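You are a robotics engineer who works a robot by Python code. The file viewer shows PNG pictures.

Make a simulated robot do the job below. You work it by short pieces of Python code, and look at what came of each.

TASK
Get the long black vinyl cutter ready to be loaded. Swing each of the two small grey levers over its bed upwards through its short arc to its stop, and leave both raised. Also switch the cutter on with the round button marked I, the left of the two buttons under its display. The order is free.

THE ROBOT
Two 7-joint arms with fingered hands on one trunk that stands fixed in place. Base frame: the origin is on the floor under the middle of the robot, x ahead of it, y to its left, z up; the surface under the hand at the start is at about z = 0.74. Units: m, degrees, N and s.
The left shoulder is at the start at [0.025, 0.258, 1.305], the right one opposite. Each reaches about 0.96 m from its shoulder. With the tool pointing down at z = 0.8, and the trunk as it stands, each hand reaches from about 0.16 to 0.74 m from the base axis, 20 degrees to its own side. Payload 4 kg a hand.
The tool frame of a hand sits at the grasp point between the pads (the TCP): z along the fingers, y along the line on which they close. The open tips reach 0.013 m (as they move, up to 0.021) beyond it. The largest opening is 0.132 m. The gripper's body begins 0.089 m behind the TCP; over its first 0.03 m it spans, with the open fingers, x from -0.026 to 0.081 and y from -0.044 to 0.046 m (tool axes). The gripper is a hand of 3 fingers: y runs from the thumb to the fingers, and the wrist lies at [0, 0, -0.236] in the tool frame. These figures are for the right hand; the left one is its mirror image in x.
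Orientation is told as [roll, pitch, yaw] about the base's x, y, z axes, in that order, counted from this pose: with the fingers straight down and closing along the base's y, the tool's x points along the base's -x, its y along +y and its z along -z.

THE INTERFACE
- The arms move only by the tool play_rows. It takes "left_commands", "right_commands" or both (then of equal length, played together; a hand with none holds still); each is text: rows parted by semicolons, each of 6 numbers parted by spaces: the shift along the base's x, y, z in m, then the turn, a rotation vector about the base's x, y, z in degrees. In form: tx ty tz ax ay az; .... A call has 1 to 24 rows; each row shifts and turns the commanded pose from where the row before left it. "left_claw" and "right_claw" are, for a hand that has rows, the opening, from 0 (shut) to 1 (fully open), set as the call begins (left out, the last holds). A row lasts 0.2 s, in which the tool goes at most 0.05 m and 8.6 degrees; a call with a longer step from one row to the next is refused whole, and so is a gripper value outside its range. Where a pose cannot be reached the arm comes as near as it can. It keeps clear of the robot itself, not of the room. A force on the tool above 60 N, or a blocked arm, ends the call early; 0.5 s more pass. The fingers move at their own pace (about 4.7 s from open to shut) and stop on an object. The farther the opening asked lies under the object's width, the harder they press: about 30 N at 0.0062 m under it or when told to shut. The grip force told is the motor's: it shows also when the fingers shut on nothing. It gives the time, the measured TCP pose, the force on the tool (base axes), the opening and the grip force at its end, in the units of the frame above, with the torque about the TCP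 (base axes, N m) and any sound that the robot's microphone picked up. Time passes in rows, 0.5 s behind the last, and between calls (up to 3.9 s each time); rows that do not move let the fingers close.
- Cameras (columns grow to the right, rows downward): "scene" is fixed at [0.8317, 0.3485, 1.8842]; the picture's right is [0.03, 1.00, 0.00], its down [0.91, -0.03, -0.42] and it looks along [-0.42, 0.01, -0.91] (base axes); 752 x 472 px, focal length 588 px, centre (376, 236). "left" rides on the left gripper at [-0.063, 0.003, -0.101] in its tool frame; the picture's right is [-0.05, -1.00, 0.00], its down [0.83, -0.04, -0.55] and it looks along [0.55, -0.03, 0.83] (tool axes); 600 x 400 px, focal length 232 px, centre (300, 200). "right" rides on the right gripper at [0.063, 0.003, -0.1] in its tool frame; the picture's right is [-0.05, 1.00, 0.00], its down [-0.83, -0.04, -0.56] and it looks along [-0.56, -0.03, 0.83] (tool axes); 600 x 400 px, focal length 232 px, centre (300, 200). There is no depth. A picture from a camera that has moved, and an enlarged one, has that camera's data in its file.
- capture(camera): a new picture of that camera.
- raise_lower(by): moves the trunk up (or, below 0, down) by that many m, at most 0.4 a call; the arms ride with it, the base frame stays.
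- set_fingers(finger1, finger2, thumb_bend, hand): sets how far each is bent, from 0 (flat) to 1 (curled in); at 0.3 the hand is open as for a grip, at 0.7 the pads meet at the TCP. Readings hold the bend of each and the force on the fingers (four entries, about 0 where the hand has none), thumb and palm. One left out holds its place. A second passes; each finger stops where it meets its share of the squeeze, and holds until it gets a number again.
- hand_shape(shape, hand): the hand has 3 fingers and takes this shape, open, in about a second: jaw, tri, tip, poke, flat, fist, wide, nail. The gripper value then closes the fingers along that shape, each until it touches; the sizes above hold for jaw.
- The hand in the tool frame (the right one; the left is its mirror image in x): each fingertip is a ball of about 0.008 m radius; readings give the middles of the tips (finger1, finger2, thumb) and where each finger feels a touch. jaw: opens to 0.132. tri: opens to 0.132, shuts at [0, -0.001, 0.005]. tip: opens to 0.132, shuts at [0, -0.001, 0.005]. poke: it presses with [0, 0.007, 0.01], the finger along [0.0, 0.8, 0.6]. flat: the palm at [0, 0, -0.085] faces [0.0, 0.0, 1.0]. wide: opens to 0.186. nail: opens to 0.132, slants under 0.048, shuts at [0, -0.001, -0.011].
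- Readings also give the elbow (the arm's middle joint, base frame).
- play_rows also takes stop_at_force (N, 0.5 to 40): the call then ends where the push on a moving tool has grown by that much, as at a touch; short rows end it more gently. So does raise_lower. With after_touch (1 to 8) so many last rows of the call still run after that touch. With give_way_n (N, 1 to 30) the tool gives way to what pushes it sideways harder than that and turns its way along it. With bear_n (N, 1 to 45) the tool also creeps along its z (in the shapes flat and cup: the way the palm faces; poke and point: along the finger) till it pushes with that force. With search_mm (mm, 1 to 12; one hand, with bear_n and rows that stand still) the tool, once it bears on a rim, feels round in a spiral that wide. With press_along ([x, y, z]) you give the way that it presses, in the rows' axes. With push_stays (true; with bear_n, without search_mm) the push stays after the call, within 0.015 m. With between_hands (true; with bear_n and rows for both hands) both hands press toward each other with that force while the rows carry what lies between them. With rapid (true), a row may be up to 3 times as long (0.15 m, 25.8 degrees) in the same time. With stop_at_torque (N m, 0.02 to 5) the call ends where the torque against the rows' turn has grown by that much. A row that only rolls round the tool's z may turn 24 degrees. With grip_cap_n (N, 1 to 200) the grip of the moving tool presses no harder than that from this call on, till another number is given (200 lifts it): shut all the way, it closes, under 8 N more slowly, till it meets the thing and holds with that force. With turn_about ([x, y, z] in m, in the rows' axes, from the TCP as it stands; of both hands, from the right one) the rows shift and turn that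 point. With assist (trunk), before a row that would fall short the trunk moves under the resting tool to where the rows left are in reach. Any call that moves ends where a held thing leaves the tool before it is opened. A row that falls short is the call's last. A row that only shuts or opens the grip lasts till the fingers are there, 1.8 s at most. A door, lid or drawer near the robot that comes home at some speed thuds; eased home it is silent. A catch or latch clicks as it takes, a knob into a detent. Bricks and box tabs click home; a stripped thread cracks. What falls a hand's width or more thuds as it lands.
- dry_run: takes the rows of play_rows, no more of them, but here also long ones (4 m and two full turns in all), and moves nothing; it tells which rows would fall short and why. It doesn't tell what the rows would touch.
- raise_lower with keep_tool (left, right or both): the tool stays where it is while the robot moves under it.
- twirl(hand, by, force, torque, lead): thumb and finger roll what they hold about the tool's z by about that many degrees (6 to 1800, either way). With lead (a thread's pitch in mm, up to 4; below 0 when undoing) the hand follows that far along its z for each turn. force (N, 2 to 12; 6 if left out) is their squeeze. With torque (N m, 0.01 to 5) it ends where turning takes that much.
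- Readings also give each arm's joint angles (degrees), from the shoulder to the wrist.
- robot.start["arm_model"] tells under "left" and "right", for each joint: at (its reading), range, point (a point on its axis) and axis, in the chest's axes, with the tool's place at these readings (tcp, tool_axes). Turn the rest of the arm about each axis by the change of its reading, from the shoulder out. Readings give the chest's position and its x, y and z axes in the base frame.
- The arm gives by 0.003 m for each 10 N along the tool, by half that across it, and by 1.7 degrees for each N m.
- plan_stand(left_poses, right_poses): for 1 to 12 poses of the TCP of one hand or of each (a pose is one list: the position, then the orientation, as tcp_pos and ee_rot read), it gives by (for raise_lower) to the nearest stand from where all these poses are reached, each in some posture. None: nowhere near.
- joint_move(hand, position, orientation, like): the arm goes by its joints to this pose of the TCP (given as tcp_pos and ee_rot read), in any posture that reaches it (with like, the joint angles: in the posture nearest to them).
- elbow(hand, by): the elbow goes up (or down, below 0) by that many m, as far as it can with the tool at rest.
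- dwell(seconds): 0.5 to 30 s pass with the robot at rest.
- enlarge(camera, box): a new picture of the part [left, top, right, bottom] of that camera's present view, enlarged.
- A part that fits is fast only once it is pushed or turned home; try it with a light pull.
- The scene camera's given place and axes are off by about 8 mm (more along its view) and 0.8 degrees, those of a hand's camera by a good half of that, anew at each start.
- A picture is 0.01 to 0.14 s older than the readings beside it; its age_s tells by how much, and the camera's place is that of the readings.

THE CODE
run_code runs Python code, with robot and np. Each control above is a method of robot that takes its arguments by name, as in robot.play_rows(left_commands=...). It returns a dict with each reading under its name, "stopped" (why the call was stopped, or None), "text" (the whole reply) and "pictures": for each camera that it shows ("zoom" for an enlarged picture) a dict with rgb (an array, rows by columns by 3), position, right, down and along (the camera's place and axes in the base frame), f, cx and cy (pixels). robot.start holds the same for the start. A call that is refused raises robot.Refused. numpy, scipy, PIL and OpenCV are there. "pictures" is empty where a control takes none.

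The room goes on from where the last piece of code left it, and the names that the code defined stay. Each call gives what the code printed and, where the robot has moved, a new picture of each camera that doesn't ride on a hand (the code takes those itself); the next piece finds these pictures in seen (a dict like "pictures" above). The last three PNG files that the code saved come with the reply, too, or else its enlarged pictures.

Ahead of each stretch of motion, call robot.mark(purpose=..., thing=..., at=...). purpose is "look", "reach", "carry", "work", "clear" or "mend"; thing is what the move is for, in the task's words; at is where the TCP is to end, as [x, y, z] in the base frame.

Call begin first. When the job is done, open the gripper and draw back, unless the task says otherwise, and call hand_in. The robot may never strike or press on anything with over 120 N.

Request:
begin()

```text
The code runs in /workdir/runs/start0.
clock: 0.0
left_tcp_pos: [0.3298, 0.4041, 1.238]
left_ee_rot: [0.0, 0.1, 0.1]
left_ft_force: [-0.4, -0.4, -0.8]
left_wrist_torque: [0.01, 0.0, -0.04]
left_gripper_width: 0.132
left_grasp_force: 0.0
left_shape: jaw
left_bend: [0.3, 0.3, 0.3]
left_finger forces: [0.0, 0.0, 0.1, 0.0, 0.1, 0.0]
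left_fingertips: [[-0.0119, 0.0747, 0.0051], [0.0124, 0.0742, 0.0051], [0.0006, -0.0745, 0.0042]]
left_joint angles: [40.2, 93.1, -11.8, 117.3, -75.2, 111.5, -61.2]
left_elbow: [0.0424, 0.6007, 1.3322]
right_tcp_pos: [0.5646, 0.0357, 1.2452]
right_ee_rot: [-0.1, 0.1, 0.0]
right_ft_force: [-0.4, 0.7, -0.3]
right_wrist_torque: [-0.01, 0.01, 0.02]
right_gripper_width: 0.1318
right_grasp_force: 0.0
right_shape: jaw
right_bend: [0.3, 0.3, 0.3]
right_finger forces: [0.1, 0.0, 0.0, 0.0, 0.0, 0.1]
right_fingertips: [[0.0121, 0.0743, 0.0053], [-0.012, 0.0738, 0.0047], [0.0002, -0.0748, 0.0045]]
right_joint angles: [100.9, 7.9, -74.0, 78.1, 94.8, -108.3, -17.9]
right_elbow: [0.3629, -0.2772, 1.3636]
trunk travel left (down, up): [-0.332, 0.13]
chest position: [-0.0114, 0.0026, 1.3049]
chest axes: [[0.9989, 0.0001, -0.0477], [-0.0002, 1.0, -0.002], [0.0477, 0.002, 0.9989]]
at 0 s; pictures: scene
```

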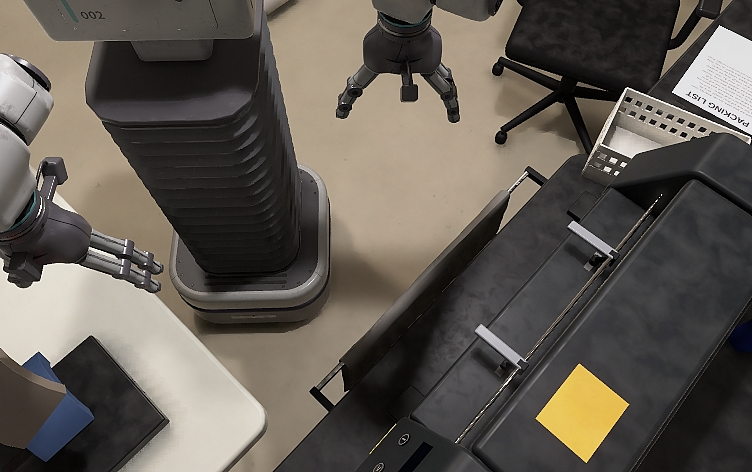

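```python
from PIL import Image
def save(p,name,scale=1):
    im=Image.fromarray(np.asarray(p['rgb']).astype(np.uint8))
    if scale!=1: im=im.resize((im.width*scale,im.height*scale),Image.LANCZOS)
    im.save(name)
print(robot.start.keys())
S0=robot.start['pictures']['scene']
print({k:v for k,v in S0.items() if k!='rgb'})
L0=robot.capture(camera='left')['pictures']['left']
R0=robot.capture(camera='right')['pictures']['right']
for p in (L0,R0): print({k:v for k,v in p.items() if k!='rgb'})
save(L0,'L0.png',2);save(R0,'R0.png',2);save(S0,'S0.png',2)
print(robot.start['arm_model'])
```

```text
dict_keys(['stopped', 'text', 'clock', 'left_tcp_pos', 'left_ee_rot', 'left_ft_force', 'left_wrist_torque', 'left_gripper_width', 'left_grasp_force', 'left_shape', 'left_bend', 'left_finger forces', 'left_fingertips', 'left_joint angles', 'left_elbow', 'right_tcp_pos', 'right_ee_rot', 'right_ft_force', 'right_wrist_torque', 'right_gripper_width', 'right_grasp_force', 'right_shape', 'right_bend', 'right_finger forces', 'right_fingertips', 'right_joint angles', 'right_elbow', 'trunk travel left (down, up)', 'chest position', 'chest axes', 'pictures', 'arm_model'])
{'position': array([0.8317, 0.3485, 1.8842]), 'right': array([0.0335, 0.9994, 0.    ]), 'down': array([ 0.9068, -0.0304, -0.4205]), 'along': array([-0.4202,  0.0141, -0.9073]), 'f': 588.5, 'cx': 376.0, 'cy': 236.0, 'age_s': 0.029}
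{'position': array([0.3935, 0.4082, 1.34  ]), 'right': array([ 0.0523, -0.9986,  0.0018]), 'down': array([-0.8298, -0.0425,  0.5565]), 'along': array([-0.5557, -0.0306, -0.8308]), 'f': 231.7, 'cx': 300.0, 'cy': 200.0, 'age_s': 0.046}
{'position': array([0.5013, 0.0369, 1.3451]), 'right': array([ 0.0526,  0.9987, -0.0029]), 'down': array([ 0.8319, -0.0422,  0.5534]), 'along': array([ 0.5525, -0.0315, -0.833 ]), 'f': 231.7, 'cx': 300.0, 'cy': 200.0, 'age_s': 0.051}
{'left': {'at': [40.22, 93.14, -11.78, 117.33, -75.21, 111.52, -61.16], 'range': [[-66.0, 170.0], [-23.0, 147.0], [-147.0, 147.0], [2.0, 144.0], [-164.0, 164.0], [-115.0, 115.0], [-172.0, 172.0]], 'point': [[0.0363, 0.182, 0.0011], [0.0363, 0.2555, 0.0013], [0.0327, 0.3573, 0.0057], [0.0519, 0.5949, 0.0312], [0.1585, 0.5695, 0.0877], [0.3287, 0.3987, 0.1886], [0.3314, 0.3988, 0.1337]], 'axis': [[0.0001, -1.0, -0.002], [0.7618, -0.0012, 0.6478], [0.0356, -0.9984, -0.0438], [0.4777, 0.0555, -0.8768], [-0.7961, 0.4493, -0.4053], [0.4811, 0.8763, 0.0264], [-0.0494, -0.003, 0.9988]], 'slides': [False, False, False, False, False, False, False], 'tcp': [0.3404, 0.3994, -0.0474], 'tool_axes': [[-0.9988, -0.0007, -0.0494], [-0.0009, 1.0, 0.0029], [0.0494, 0.003, -0.9988]]}, 'right': {'at': [100.94, 7.87, -74.01, 78.08, 94.8, -108.29, -17.86], 'range': [[-66.0, 170.0], [-23.0, 147.0], [-147.0, 147.0], [2.0, 144.0], [-164.0, 164.0], [-115.0, 115.0], [-172.0, 172.0]], 'point': [[0.0363, -0.1873, 0.0004], [0.0363, -0.2608, 0.0002], [0.1354, -0.2748, 0.0196], [0.3689, -0.2774, 0.0743], [0.4312, -0.1803, 0.1176], [0.5628, 0.0283, 0.2043], [0.5655, 0.0285, 0.1494]], 'axis': [[0.0001, -1.0, -0.002], [0.1926, 0.002, -0.9813], [0.9721, -0.1372, 0.1905], [-0.2221, -0.2748, 0.9355], [0.2751, 0.9028, 0.3305], [0.9507, -0.3066, 0.0461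], [0.0494, 0.003, -0.9988]], 'slides': [False, False, False, False, False, False, False], 'tcp': [0.5744, 0.029, -0.0317], 'tool_axes': [[-0.9988, 0.0, -0.0494], [-0.0002, 1.0, 0.003], [0.0494, 0.003, -0.9988]]}}
at 0 s; pictures: L0.png, R0.png, S0.png
```

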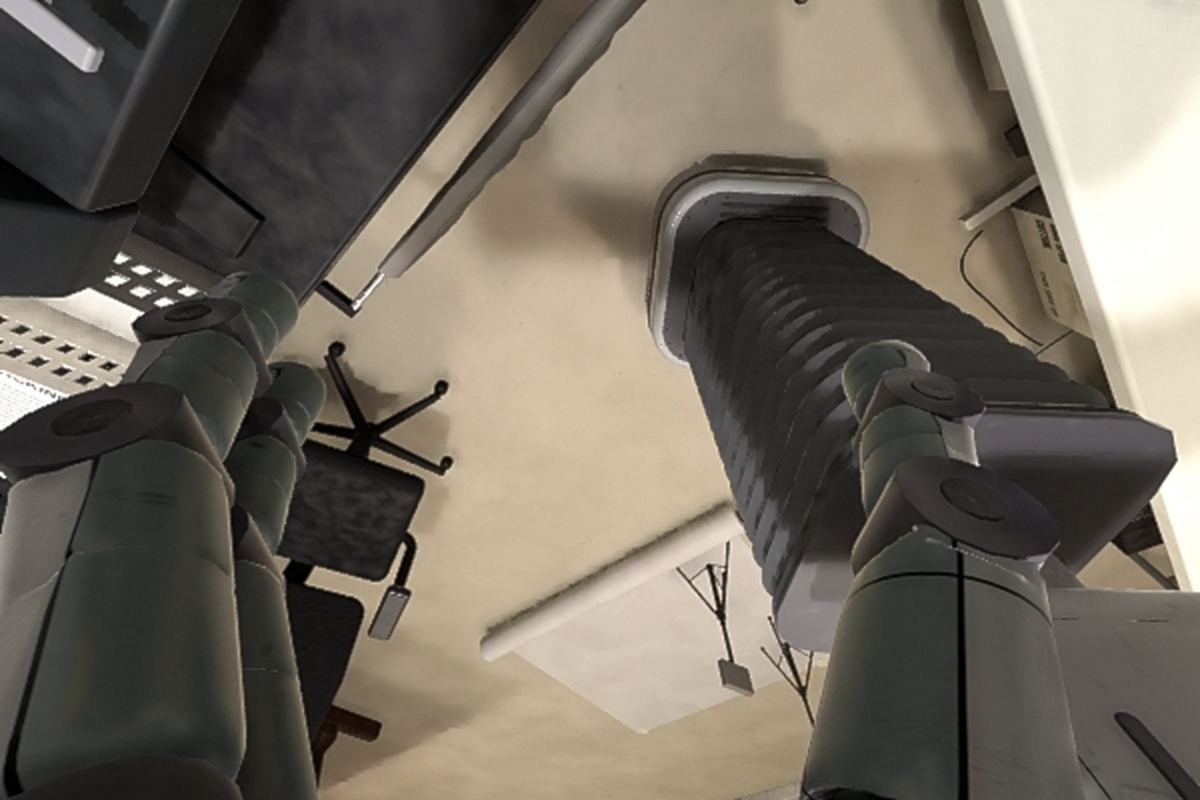

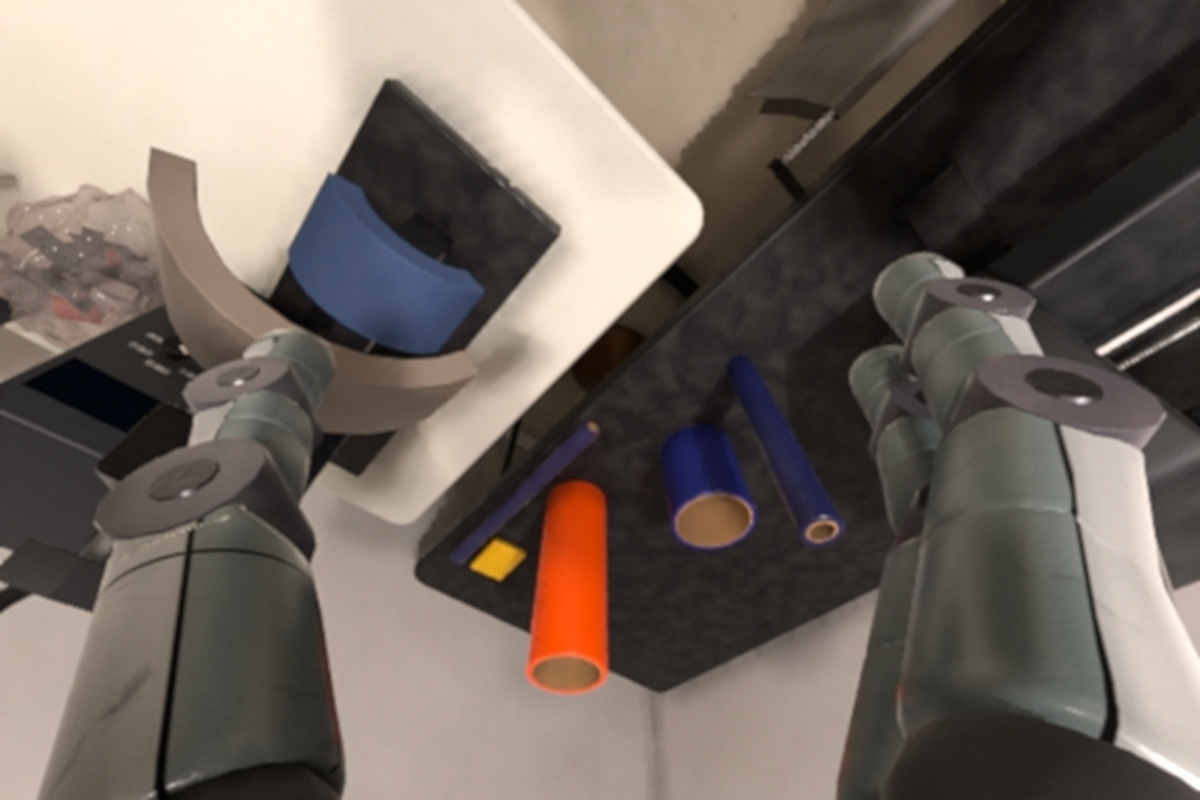

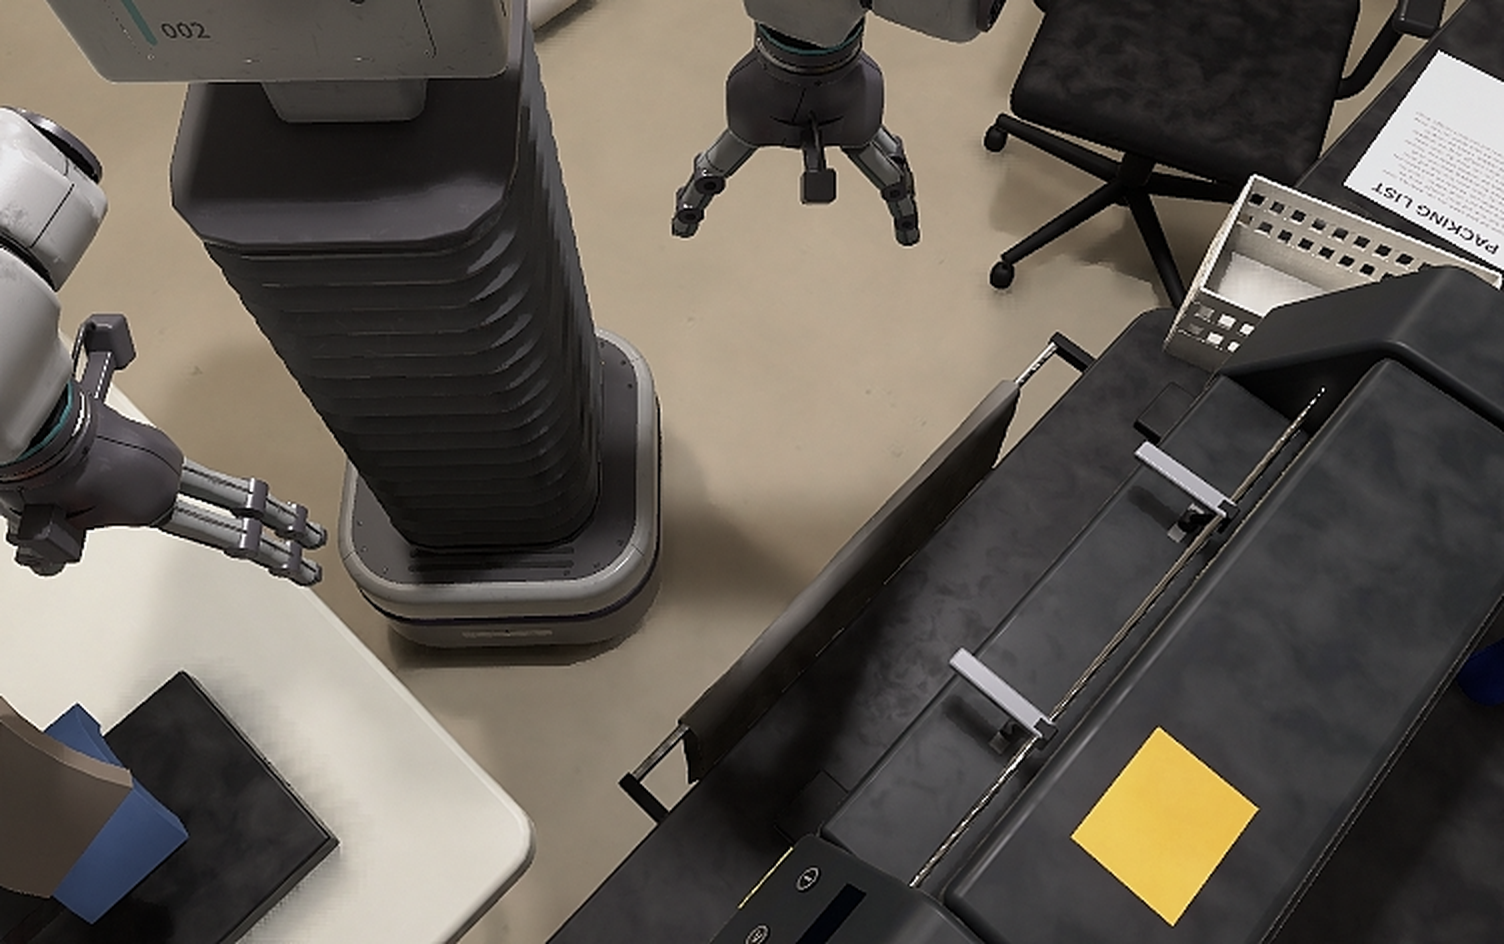

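```python
Z1=robot.enlarge(camera='scene',box=[545,200,655,290])['pictures']['zoom']
Z2=robot.enlarge(camera='scene',box=[450,305,560,395])['pictures']['zoom']
Z3=robot.enlarge(camera='scene',box=[345,382,475,472])['pictures']['zoom']
for i,p in enumerate((Z1,Z2,Z3)):
    print(p['rgb'].shape,{k:v for k,v in p.items() if k!='rgb'})
    save(p,f'Z{i+1}.png')
```

```text
(472, 752, 3) {'position': array([0.8317, 0.3485, 1.8842]), 'right': array([0.0335, 0.9994, 0.    ]), 'down': array([ 0.9068, -0.0304, -0.4205]), 'along': array([-0.4202,  0.0141, -0.9073]), 'f': 3086.5, 'cx': -798.8, 'cy': 188.8, 'age_s': 0.029}
(472, 752, 3) {'position': array([0.8317, 0.3485, 1.8842]), 'right': array([0.0335, 0.9994, 0.    ]), 'down': array([ 0.9068, -0.0304, -0.4205]), 'along': array([-0.4202,  0.0141, -0.9073]), 'f': 3086.5, 'cx': -300.5, 'cy': -361.9, 'age_s': 0.029}
(472, 752, 3) {'position': array([0.8317, 0.3485, 1.8842]), 'right': array([0.0335, 0.9994, 0.    ]), 'down': array([ 0.9068, -0.0304, -0.4205]), 'along': array([-0.4202,  0.0141, -0.9073]), 'f': 3086.5, 'cx': 197.7, 'cy': -765.7, 'age_s': 0.029}
at 0 s; pictures: Z1.png, Z2.png, Z3.png
```

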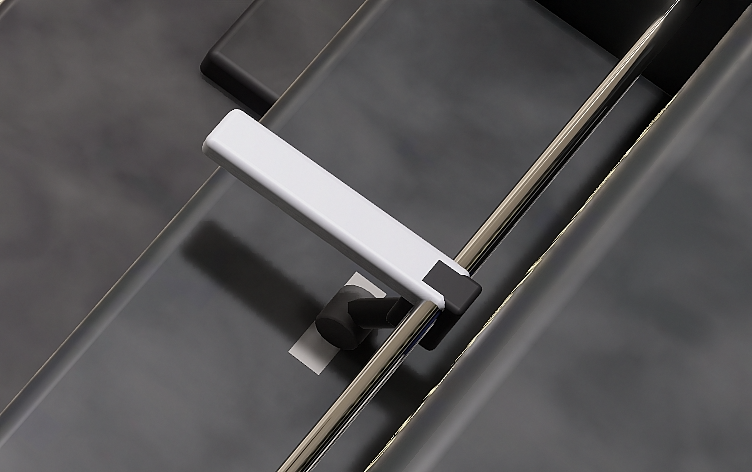

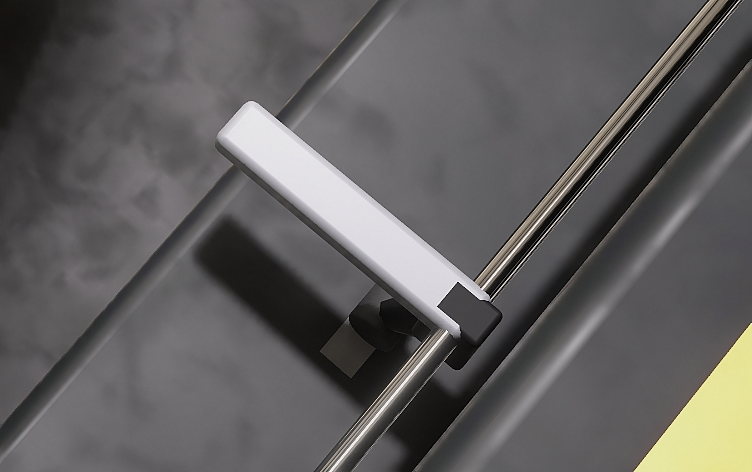

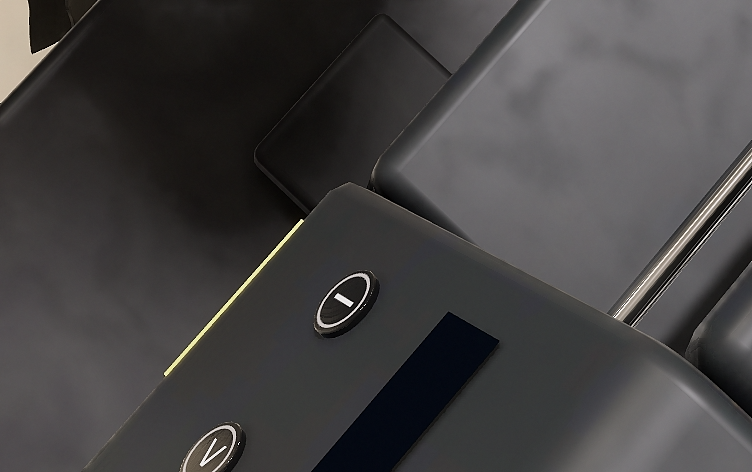

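```python
ZL=robot.enlarge(camera='left',box=[0,0,150,100])['pictures']['zoom']
ZL2=robot.enlarge(camera='left',box=[0,0,240,160])['pictures']['zoom']
ZR=robot.enlarge(camera='right',box=[390,60,600,260])['pictures']['zoom']
def gam(p,g=0.6):
    q=dict(p); q['rgb']=(255*(np.asarray(p['rgb'])/255.)**g); return q
for n,p in (('ZL',ZL),('ZL2',ZL2),('ZR',ZR)):
    print(p['rgb'].shape,{k:v for k,v in p.items() if k!='rgb'})
    save(gam(p),n+'.png',2)
```

```text
(400, 600, 3) {'position': array([0.3935, 0.4082, 1.34  ]), 'right': array([ 0.0523, -0.9986,  0.0018]), 'down': array([-0.8298, -0.0425,  0.5565]), 'along': array([-0.5557, -0.0306, -0.8308]), 'f': 926.7, 'cx': 1200.0, 'cy': 800.0, 'age_s': 0.046}
(400, 600, 3) {'position': array([0.3935, 0.4082, 1.34  ]), 'right': array([ 0.0523, -0.9986,  0.0018]), 'down': array([-0.8298, -0.0425,  0.5565]), 'along': array([-0.5557, -0.0306, -0.8308]), 'f': 579.2, 'cx': 750.0, 'cy': 500.0, 'age_s': 0.046}
(400, 600, 3) {'position': array([0.5013, 0.0369, 1.3451]), 'right': array([ 0.0526,  0.9987, -0.0029]), 'down': array([ 0.8319, -0.0422,  0.5534]), 'along': array([ 0.5525, -0.0315, -0.833 ]), 'f': 463.4, 'cx': 0.0, 'cy': 280.0, 'age_s': 0.051}
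at 0 s; pictures: ZL.png, ZL2.png, ZR.png
```

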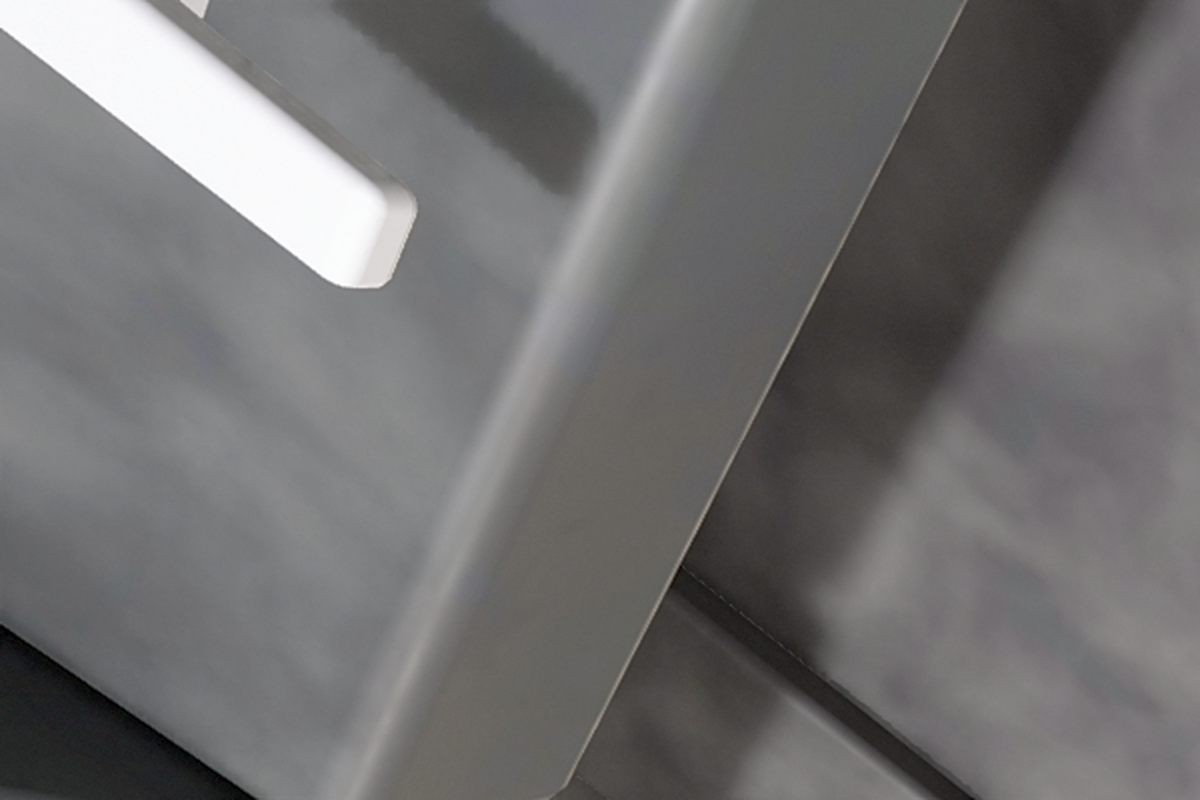

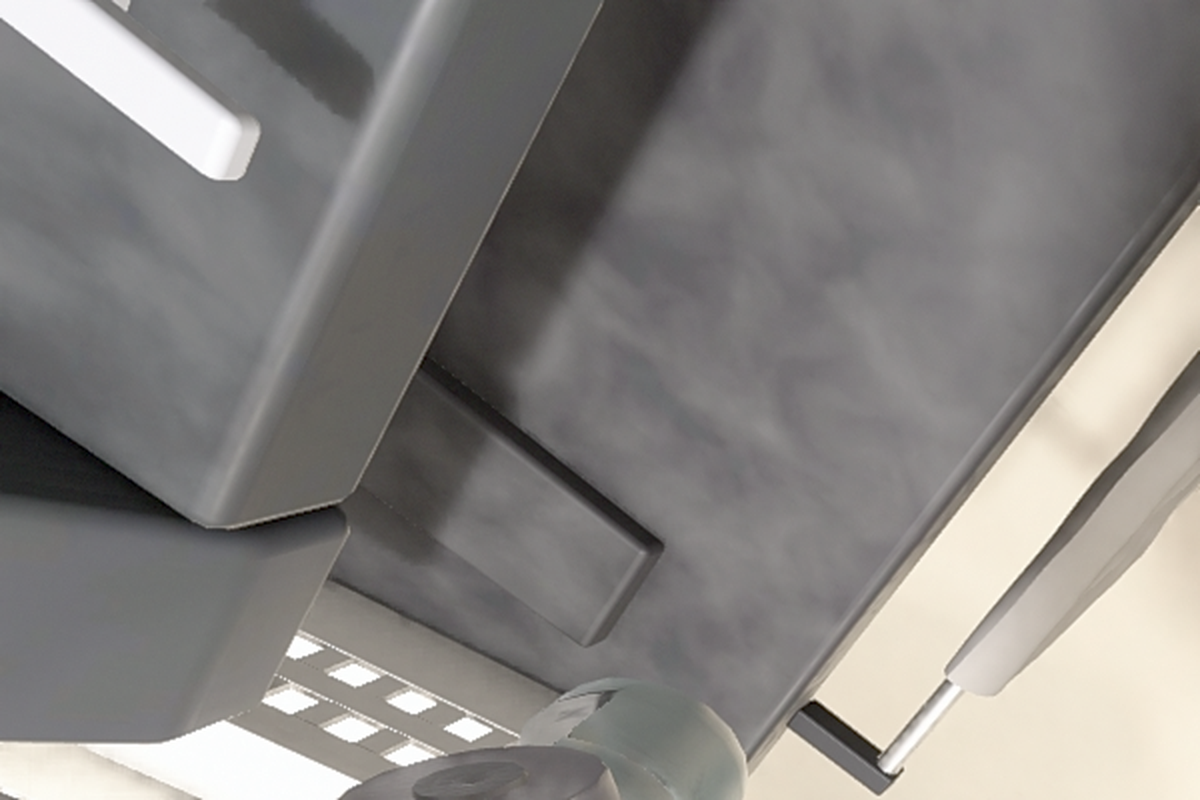

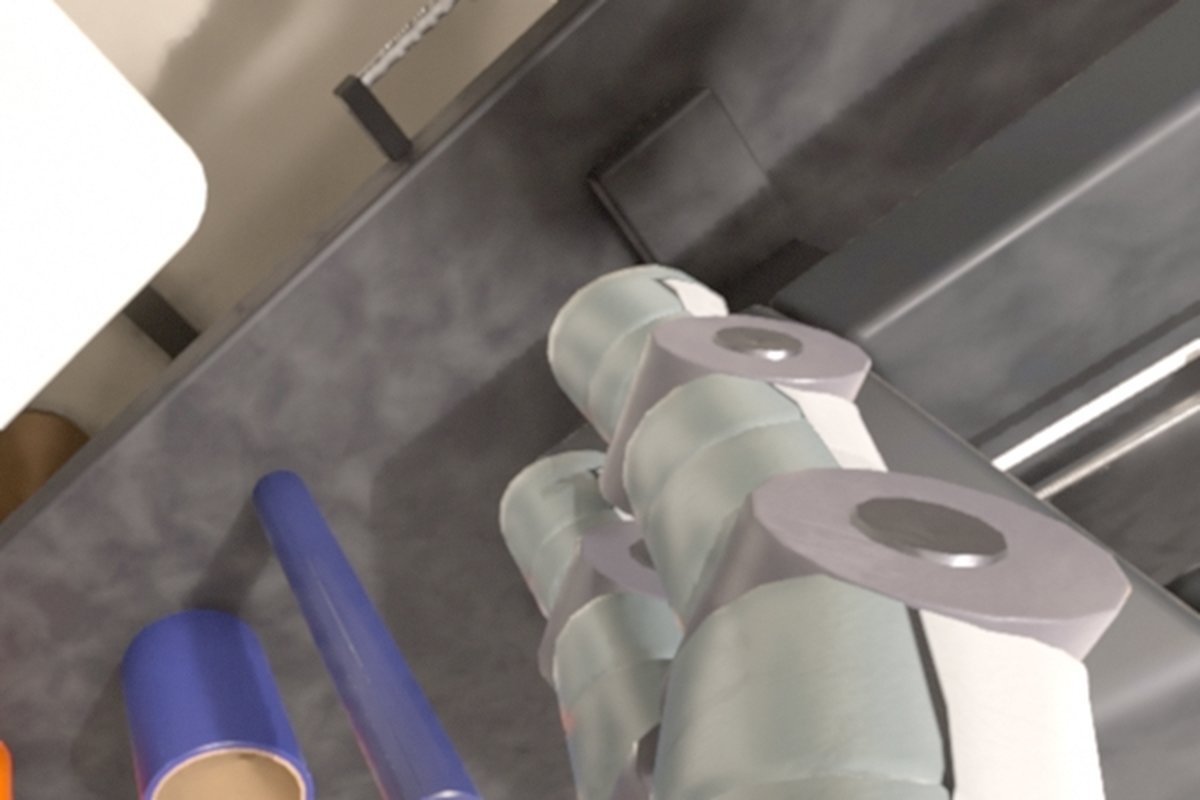

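```python
np.set_printoptions(precision=4,suppress=True)
def ray(p,u,v):
    d=np.array(p['along'])+np.array(p['right'])*(u-p['cx'])/p['f']+np.array(p['down'])*(v-p['cy'])/p['f']
    return np.array(p['position']),d/np.linalg.norm(d)
def tri(*obs):
    A=np.zeros((3,3));b=np.zeros(3);rs=[ray(*o) for o in obs]
    for o,d in rs:
        M=np.eye(3)-np.outer(d,d);A+=M;b+=M@o
    X=np.linalg.solve(A,b)
    return X,[round(float(np.linalg.norm(np.cross(X-o,d))),4) for o,d in rs]
def atz(p,u,v,z):
    o,d=ray(p,u,v);return o+d*(z-o[2])/d[2]
def proj(p,X):
    r=np.array(X)-p['position'];w=r@p['along']
    return np.array([p['cx']+p['f']*(r@p['right'])/w,p['cy']+p['f']*(r@p['down'])/w])
print('lever tip top mid',tri((Z1,222,131),(ZL,372/2,235/2)))
print('tip left corner',tri((Z1,238,112),(ZL,345/2,283/2)))
print('tip right corner',tri((Z1,205,147),(ZL,392/2,190/2)))
print('foot corner',tri((Z1,202,66),(ZL2,660/2,546/2)))
print('bracket',tri((S0,1058/2,336/2),(ZL2,886/2,785/2)))
print('bed corner',tri((S0,1217/2,375/2),(ZL2,210/2,523/2)))
print('right foot c1',tri((Z3,383,15),(ZR,708/2,90/2)))
print('right foot c2',tri((Z3,255,154),(ZR,590/2,178/2)))
print('right bracket',tri((S0,626/2,779/2),(ZR,345/2,84/2)))
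print('bed corner R',tri((Z3,376,175),(ZR,860/2,338/2)))
```

```text
lever tip top mid (array([0.4004, 0.699 , 0.9954]), [0.0119, 0.0119])
tip left corner (array([0.3945, 0.7044, 0.9974]), [0.012, 0.012])
tip right corner (array([0.4059, 0.6928, 0.9955]), [0.012, 0.012])
foot corner (array([0.2566, 0.7873, 0.7605]), [0.0142, 0.0142])
bracket (array([0.1254, 0.729 , 0.7306]), [0.0124, 0.0124])
bed corner (array([0.3055, 0.795 , 0.9545]), [0.0125, 0.0125])
right foot c1 (array([0.6059, 0.4307, 0.7472]), [0.0157, 0.0157])
right foot c2 (array([0.6527, 0.3832, 0.7365]), [0.0154, 0.0154])
right bracket (array([0.5987, 0.2393, 0.6892]), [0.0158, 0.0158])
bed corner R (array([0.6868, 0.415 , 0.929 ]), [0.0164, 0.0164])
at 0 s; pictures: none, as the robot has not moved
```

```python
H1=robot.enlarge(camera='scene',box=[325,40,475,134])['pictures']['zoom']
H2=robot.enlarge(camera='scene',box=[60,220,180,300])['pictures']['zoom']
from scipy.spatial.transform import Rotation as Rot
R_home=np.diag([-1.,1.,-1.])
def Rtool(rpy): return Rot.from_euler('xyz',rpy,degrees=True).as_matrix()@R_home
def rpy_of(R): return Rot.from_matrix(R@R_home.T).as_euler('xyz',degrees=True)
from PIL import ImageDraw
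def overlay(p,pts,name,scale=2,g=1.0,lines=()):
    im=Image.fromarray((255*(np.asarray(p['rgb'])/255.)**g).astype(np.uint8)).resize((p['rgb'].shape[1]*scale,p['rgb'].shape[0]*scale),Image.LANCZOS)
    d=ImageDraw.Draw(im)
    for X in pts:
        u,v=proj(p,X)*scale
        d.line([u-6,v,u+6,v],fill=(255,0,0));d.line([u,v-6,u,v+6],fill=(255,0,0))
    for a,b in lines:
        d.line(list(proj(p,a)*scale)+list(proj(p,b)*scale),fill=(0,255,0))
    im.save(name)
st=robot.start
def tips(r,h):
    R=Rtool(r[h+'_ee_rot']);return [np.array(r[h+'_tcp_pos'])+R@np.array(t) for t in r[h+'_fingertips']]
for h,p,n in (('left',H1,'H1'),('right',H2,'H2')):
    T=tips(st,h);print(T,[proj(p,t)*2 for t in T])
    overlay(p,T+[L0['position']],n+'.png',g=0.7)
overlay(L0,tips(st,'left'),'L0o.png',g=0.7)
```

```text
[array([0.3416, 0.4788, 1.2329]), array([0.3173, 0.4783, 1.2329]), array([0.3293, 0.3296, 1.2338])] [array([1352.284 ,  676.5601]), array([1331.8252,  532.0158]), array([248.2439, 628.9117])]
[array([0.5525, 0.11  , 1.2398]), array([0.5766, 0.1095, 1.2404]), array([ 0.5644, -0.0391,  1.2408])] [array([1310.3977,  437.678 ]), array([1275.4277,  659.9115]), array([-212.7319,  590.2938])]
at 0 s; pictures: H1.png, H2.png, L0o.png
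```

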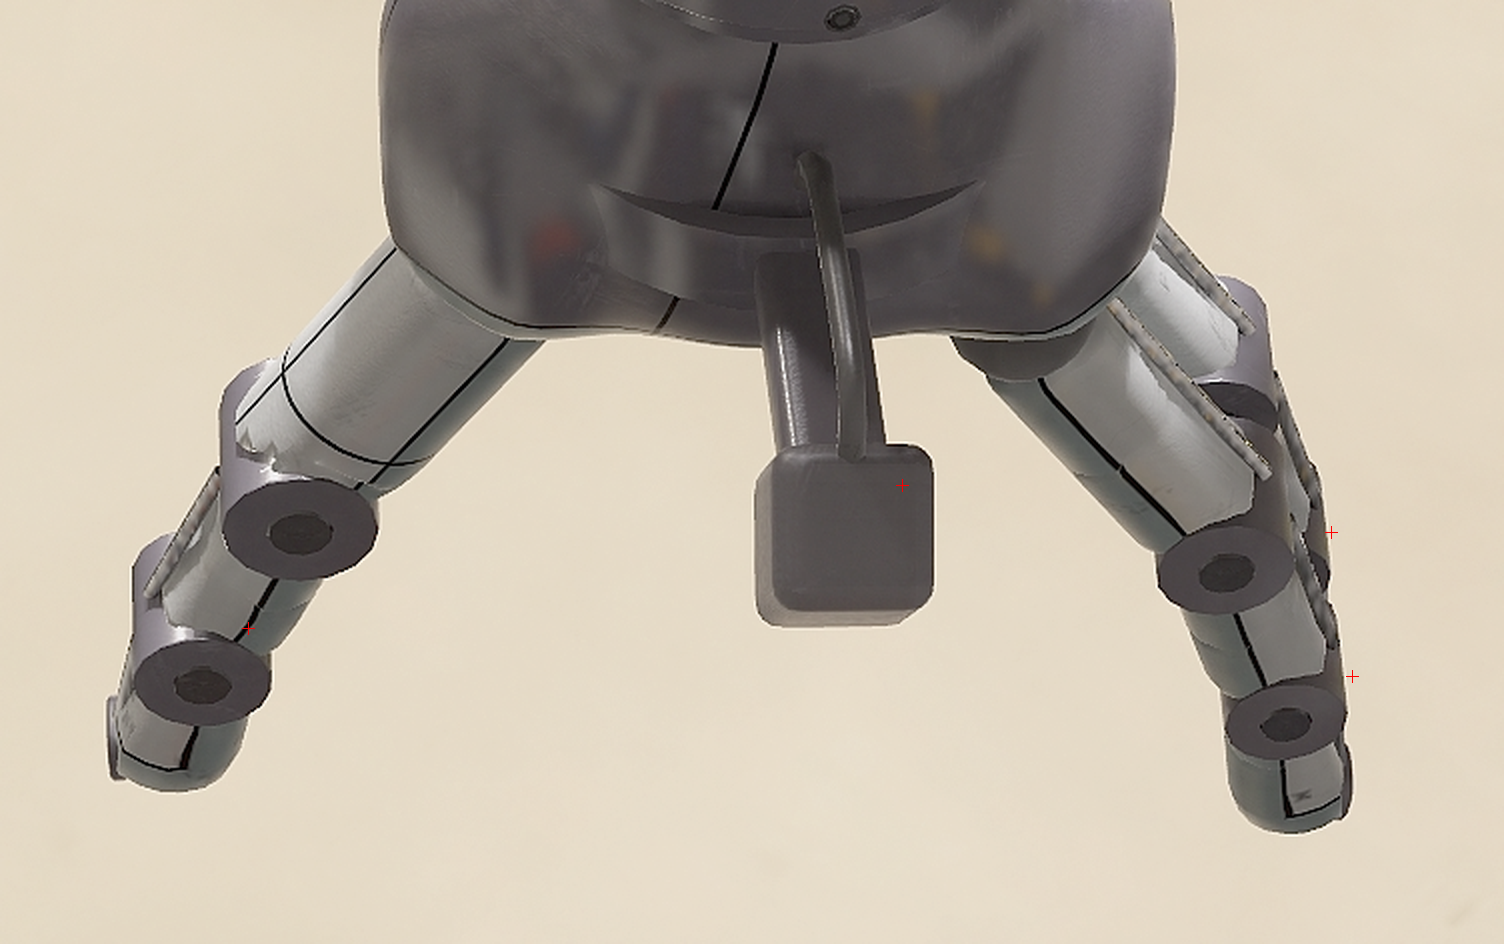

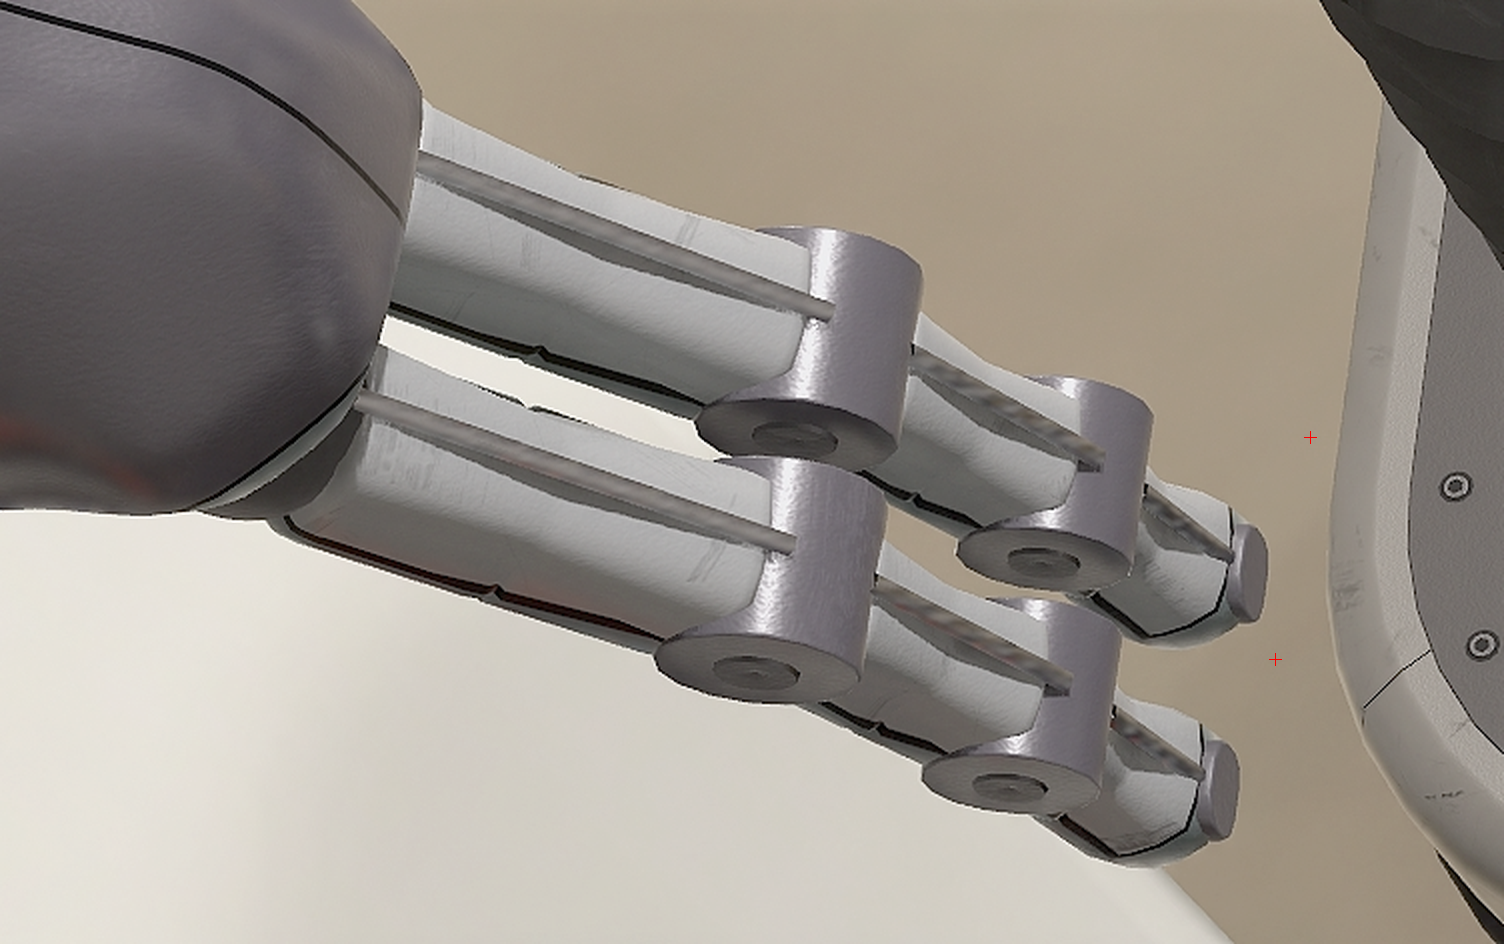

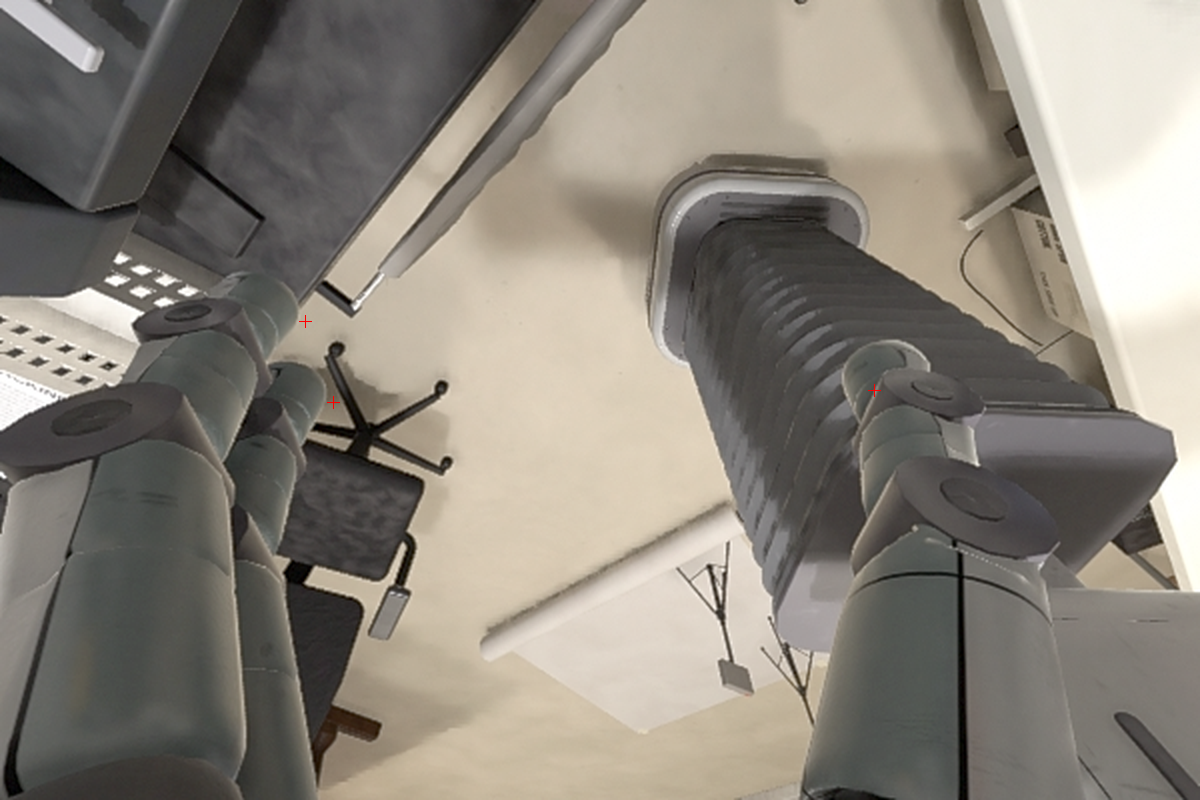

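```python
def enl(cam,box): return robot.enlarge(camera=cam,box=box)['pictures']['zoom']
LA=enl('left',[60,120,210,220]);LB=enl('left',[380,150,530,250])
RA=enl('right',[400,115,550,215]);RB=enl('right',[70,150,220,250])
def sheet(ps,name,g=0.6,cols=2,scale=1):
    h,w=ps[0]['rgb'].shape[:2];rows=(len(ps)+cols-1)//cols
    im=Image.new('RGB',(w*cols,h*rows))
    for i,p in enumerate(ps):
        im.paste(Image.fromarray((255*(np.asarray(p['rgb'])/255.)**g).astype(np.uint8)),((i%cols)*w,(i//cols)*h))
    im.save(name)
sheet([LA,LB,RA,RB],'tips.png')
LC=enl('left',[310,60,460,160]);SC=enl('scene',[160,215,345,331])
save(gam(LC),'LC.png',2);save(gam(SC),'SC.png',2)
```

```text
at 0 s; pictures: tips.png, LC.png, SC.png
```

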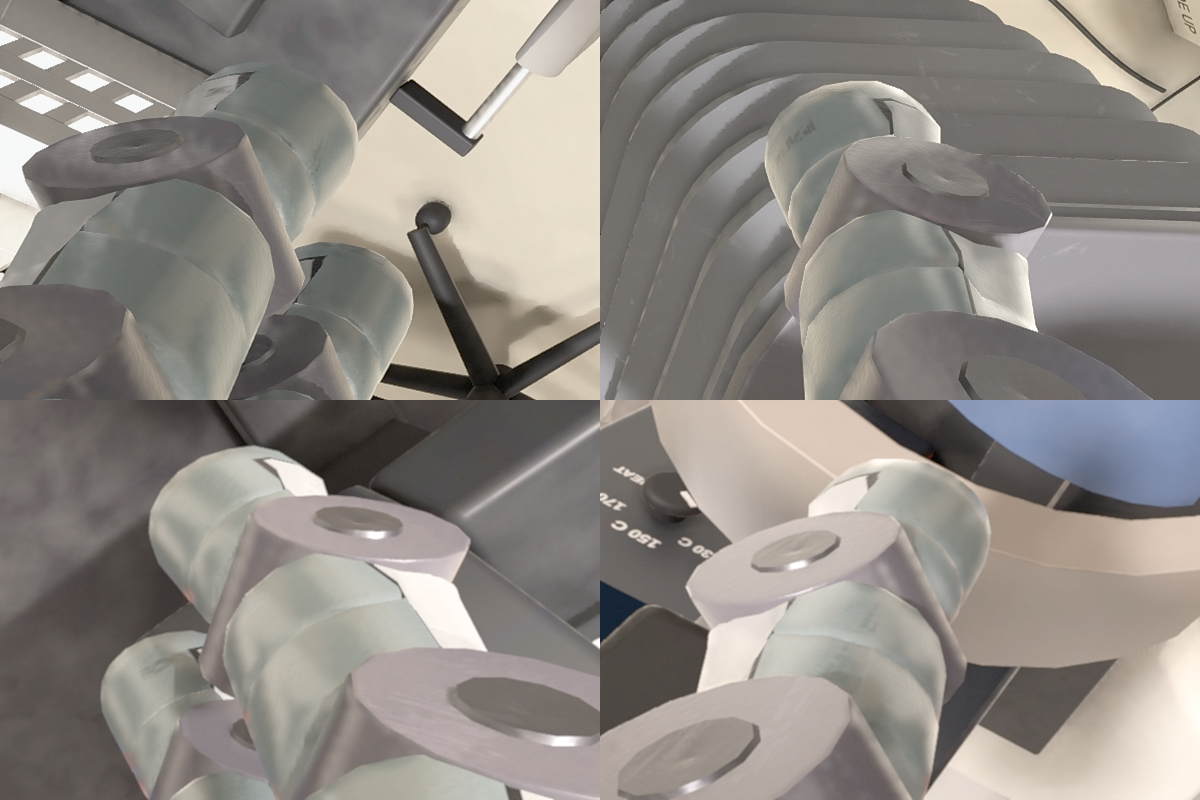

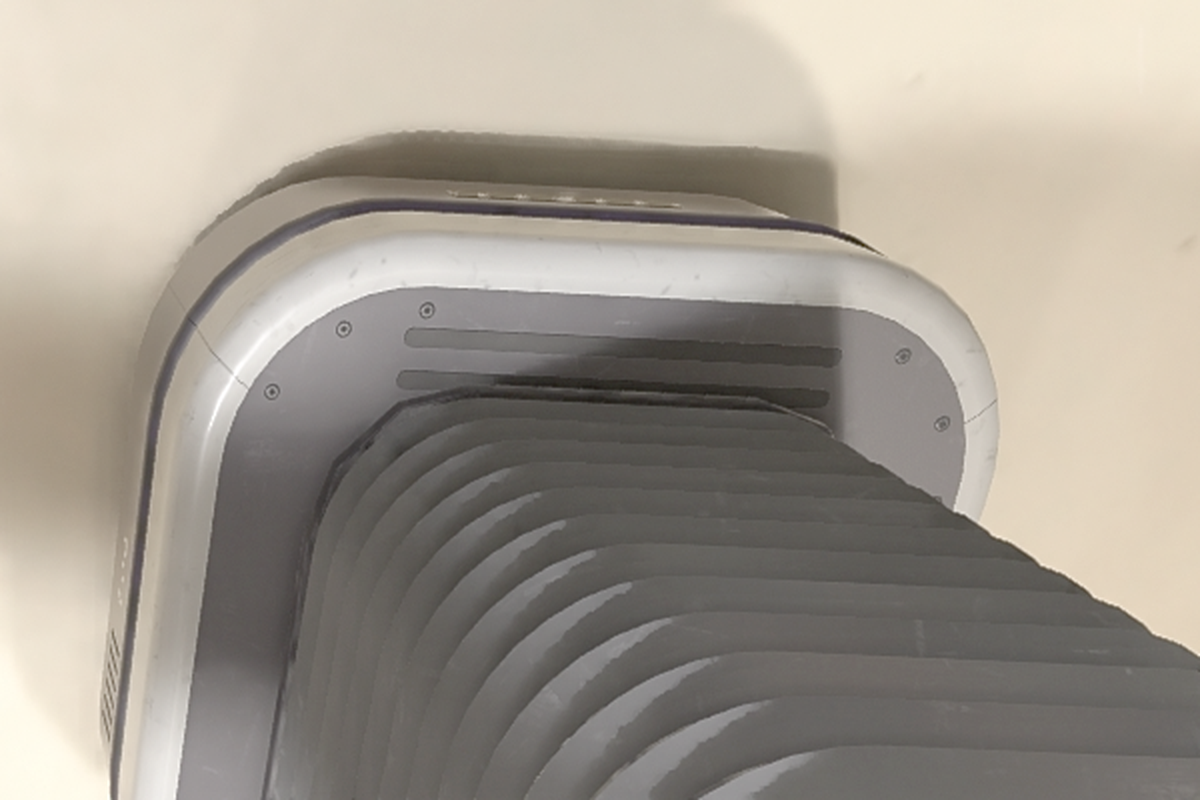

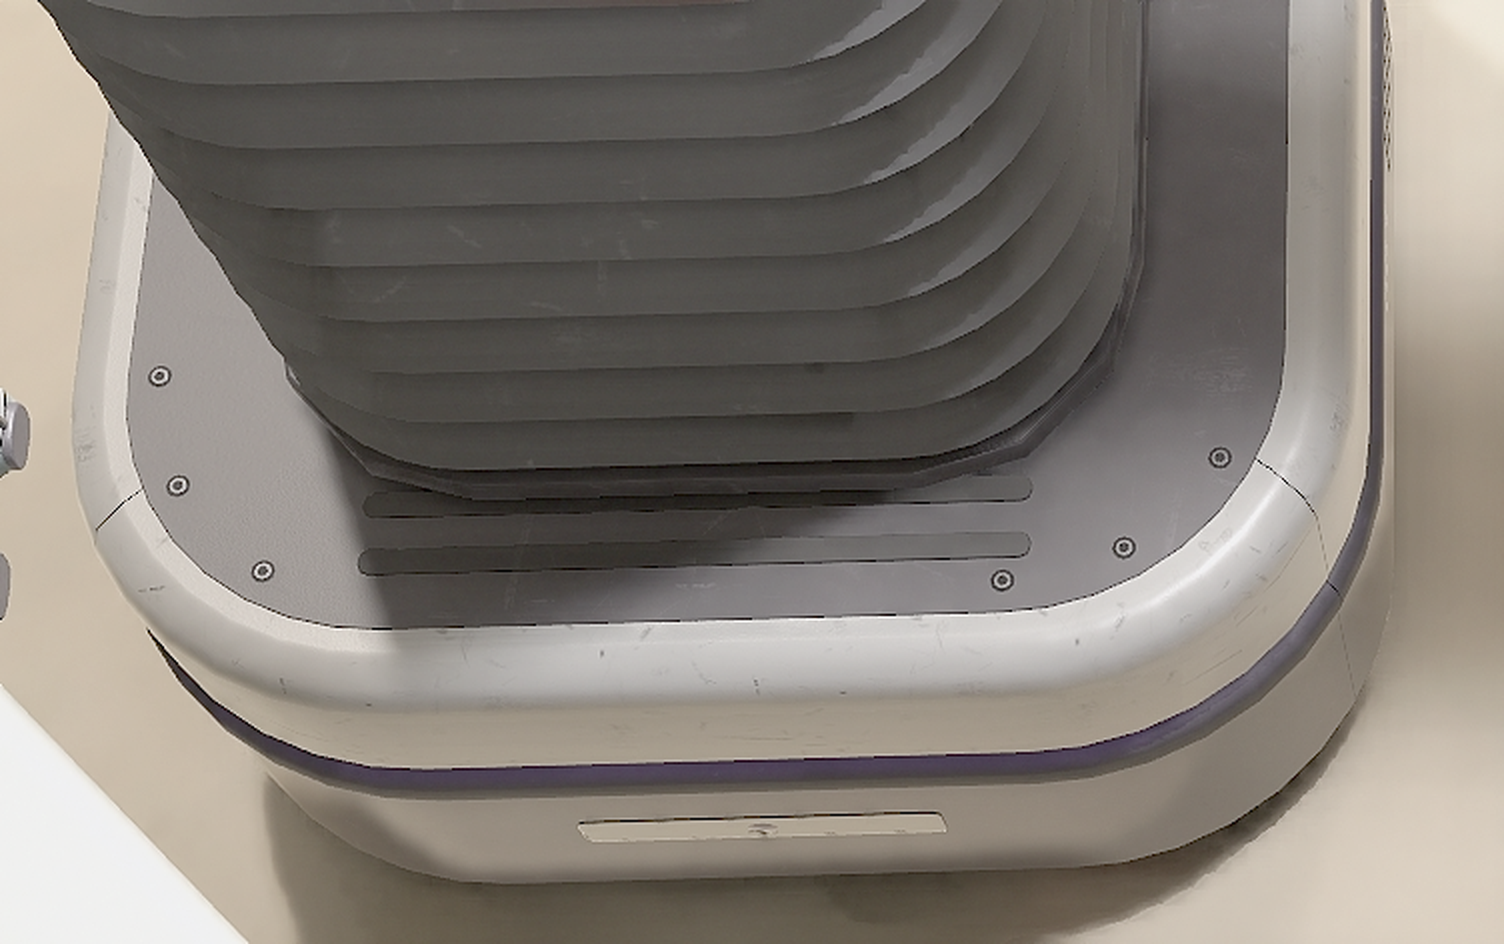

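```python
RC=enl('right',[150,20,330,140]);SD=enl('scene',[10,325,186,435])
save(gam(RC),'RC.png',2);save(gam(SD),'SD.png',2)
SE=enl('scene',[480,110,600,185]);SF=enl('scene',[290,350,386,410]);
RD=enl('right',[360,40,510,140]);LD=enl('left',[0,150,150,250]); LE=enl('left',[420,190,570,290])
im=Image.new('RGB',(1504,872))
for p,o in ((SE,(0,0)),(SF,(752,0)),(RD,(0,472))):
    im.paste(Image.fromarray(gam(p)['rgb'].astype(np.uint8)),o)
im.save('misc.png')
```

```text
at 0 s; pictures: RC.png, SD.png, misc.png
```

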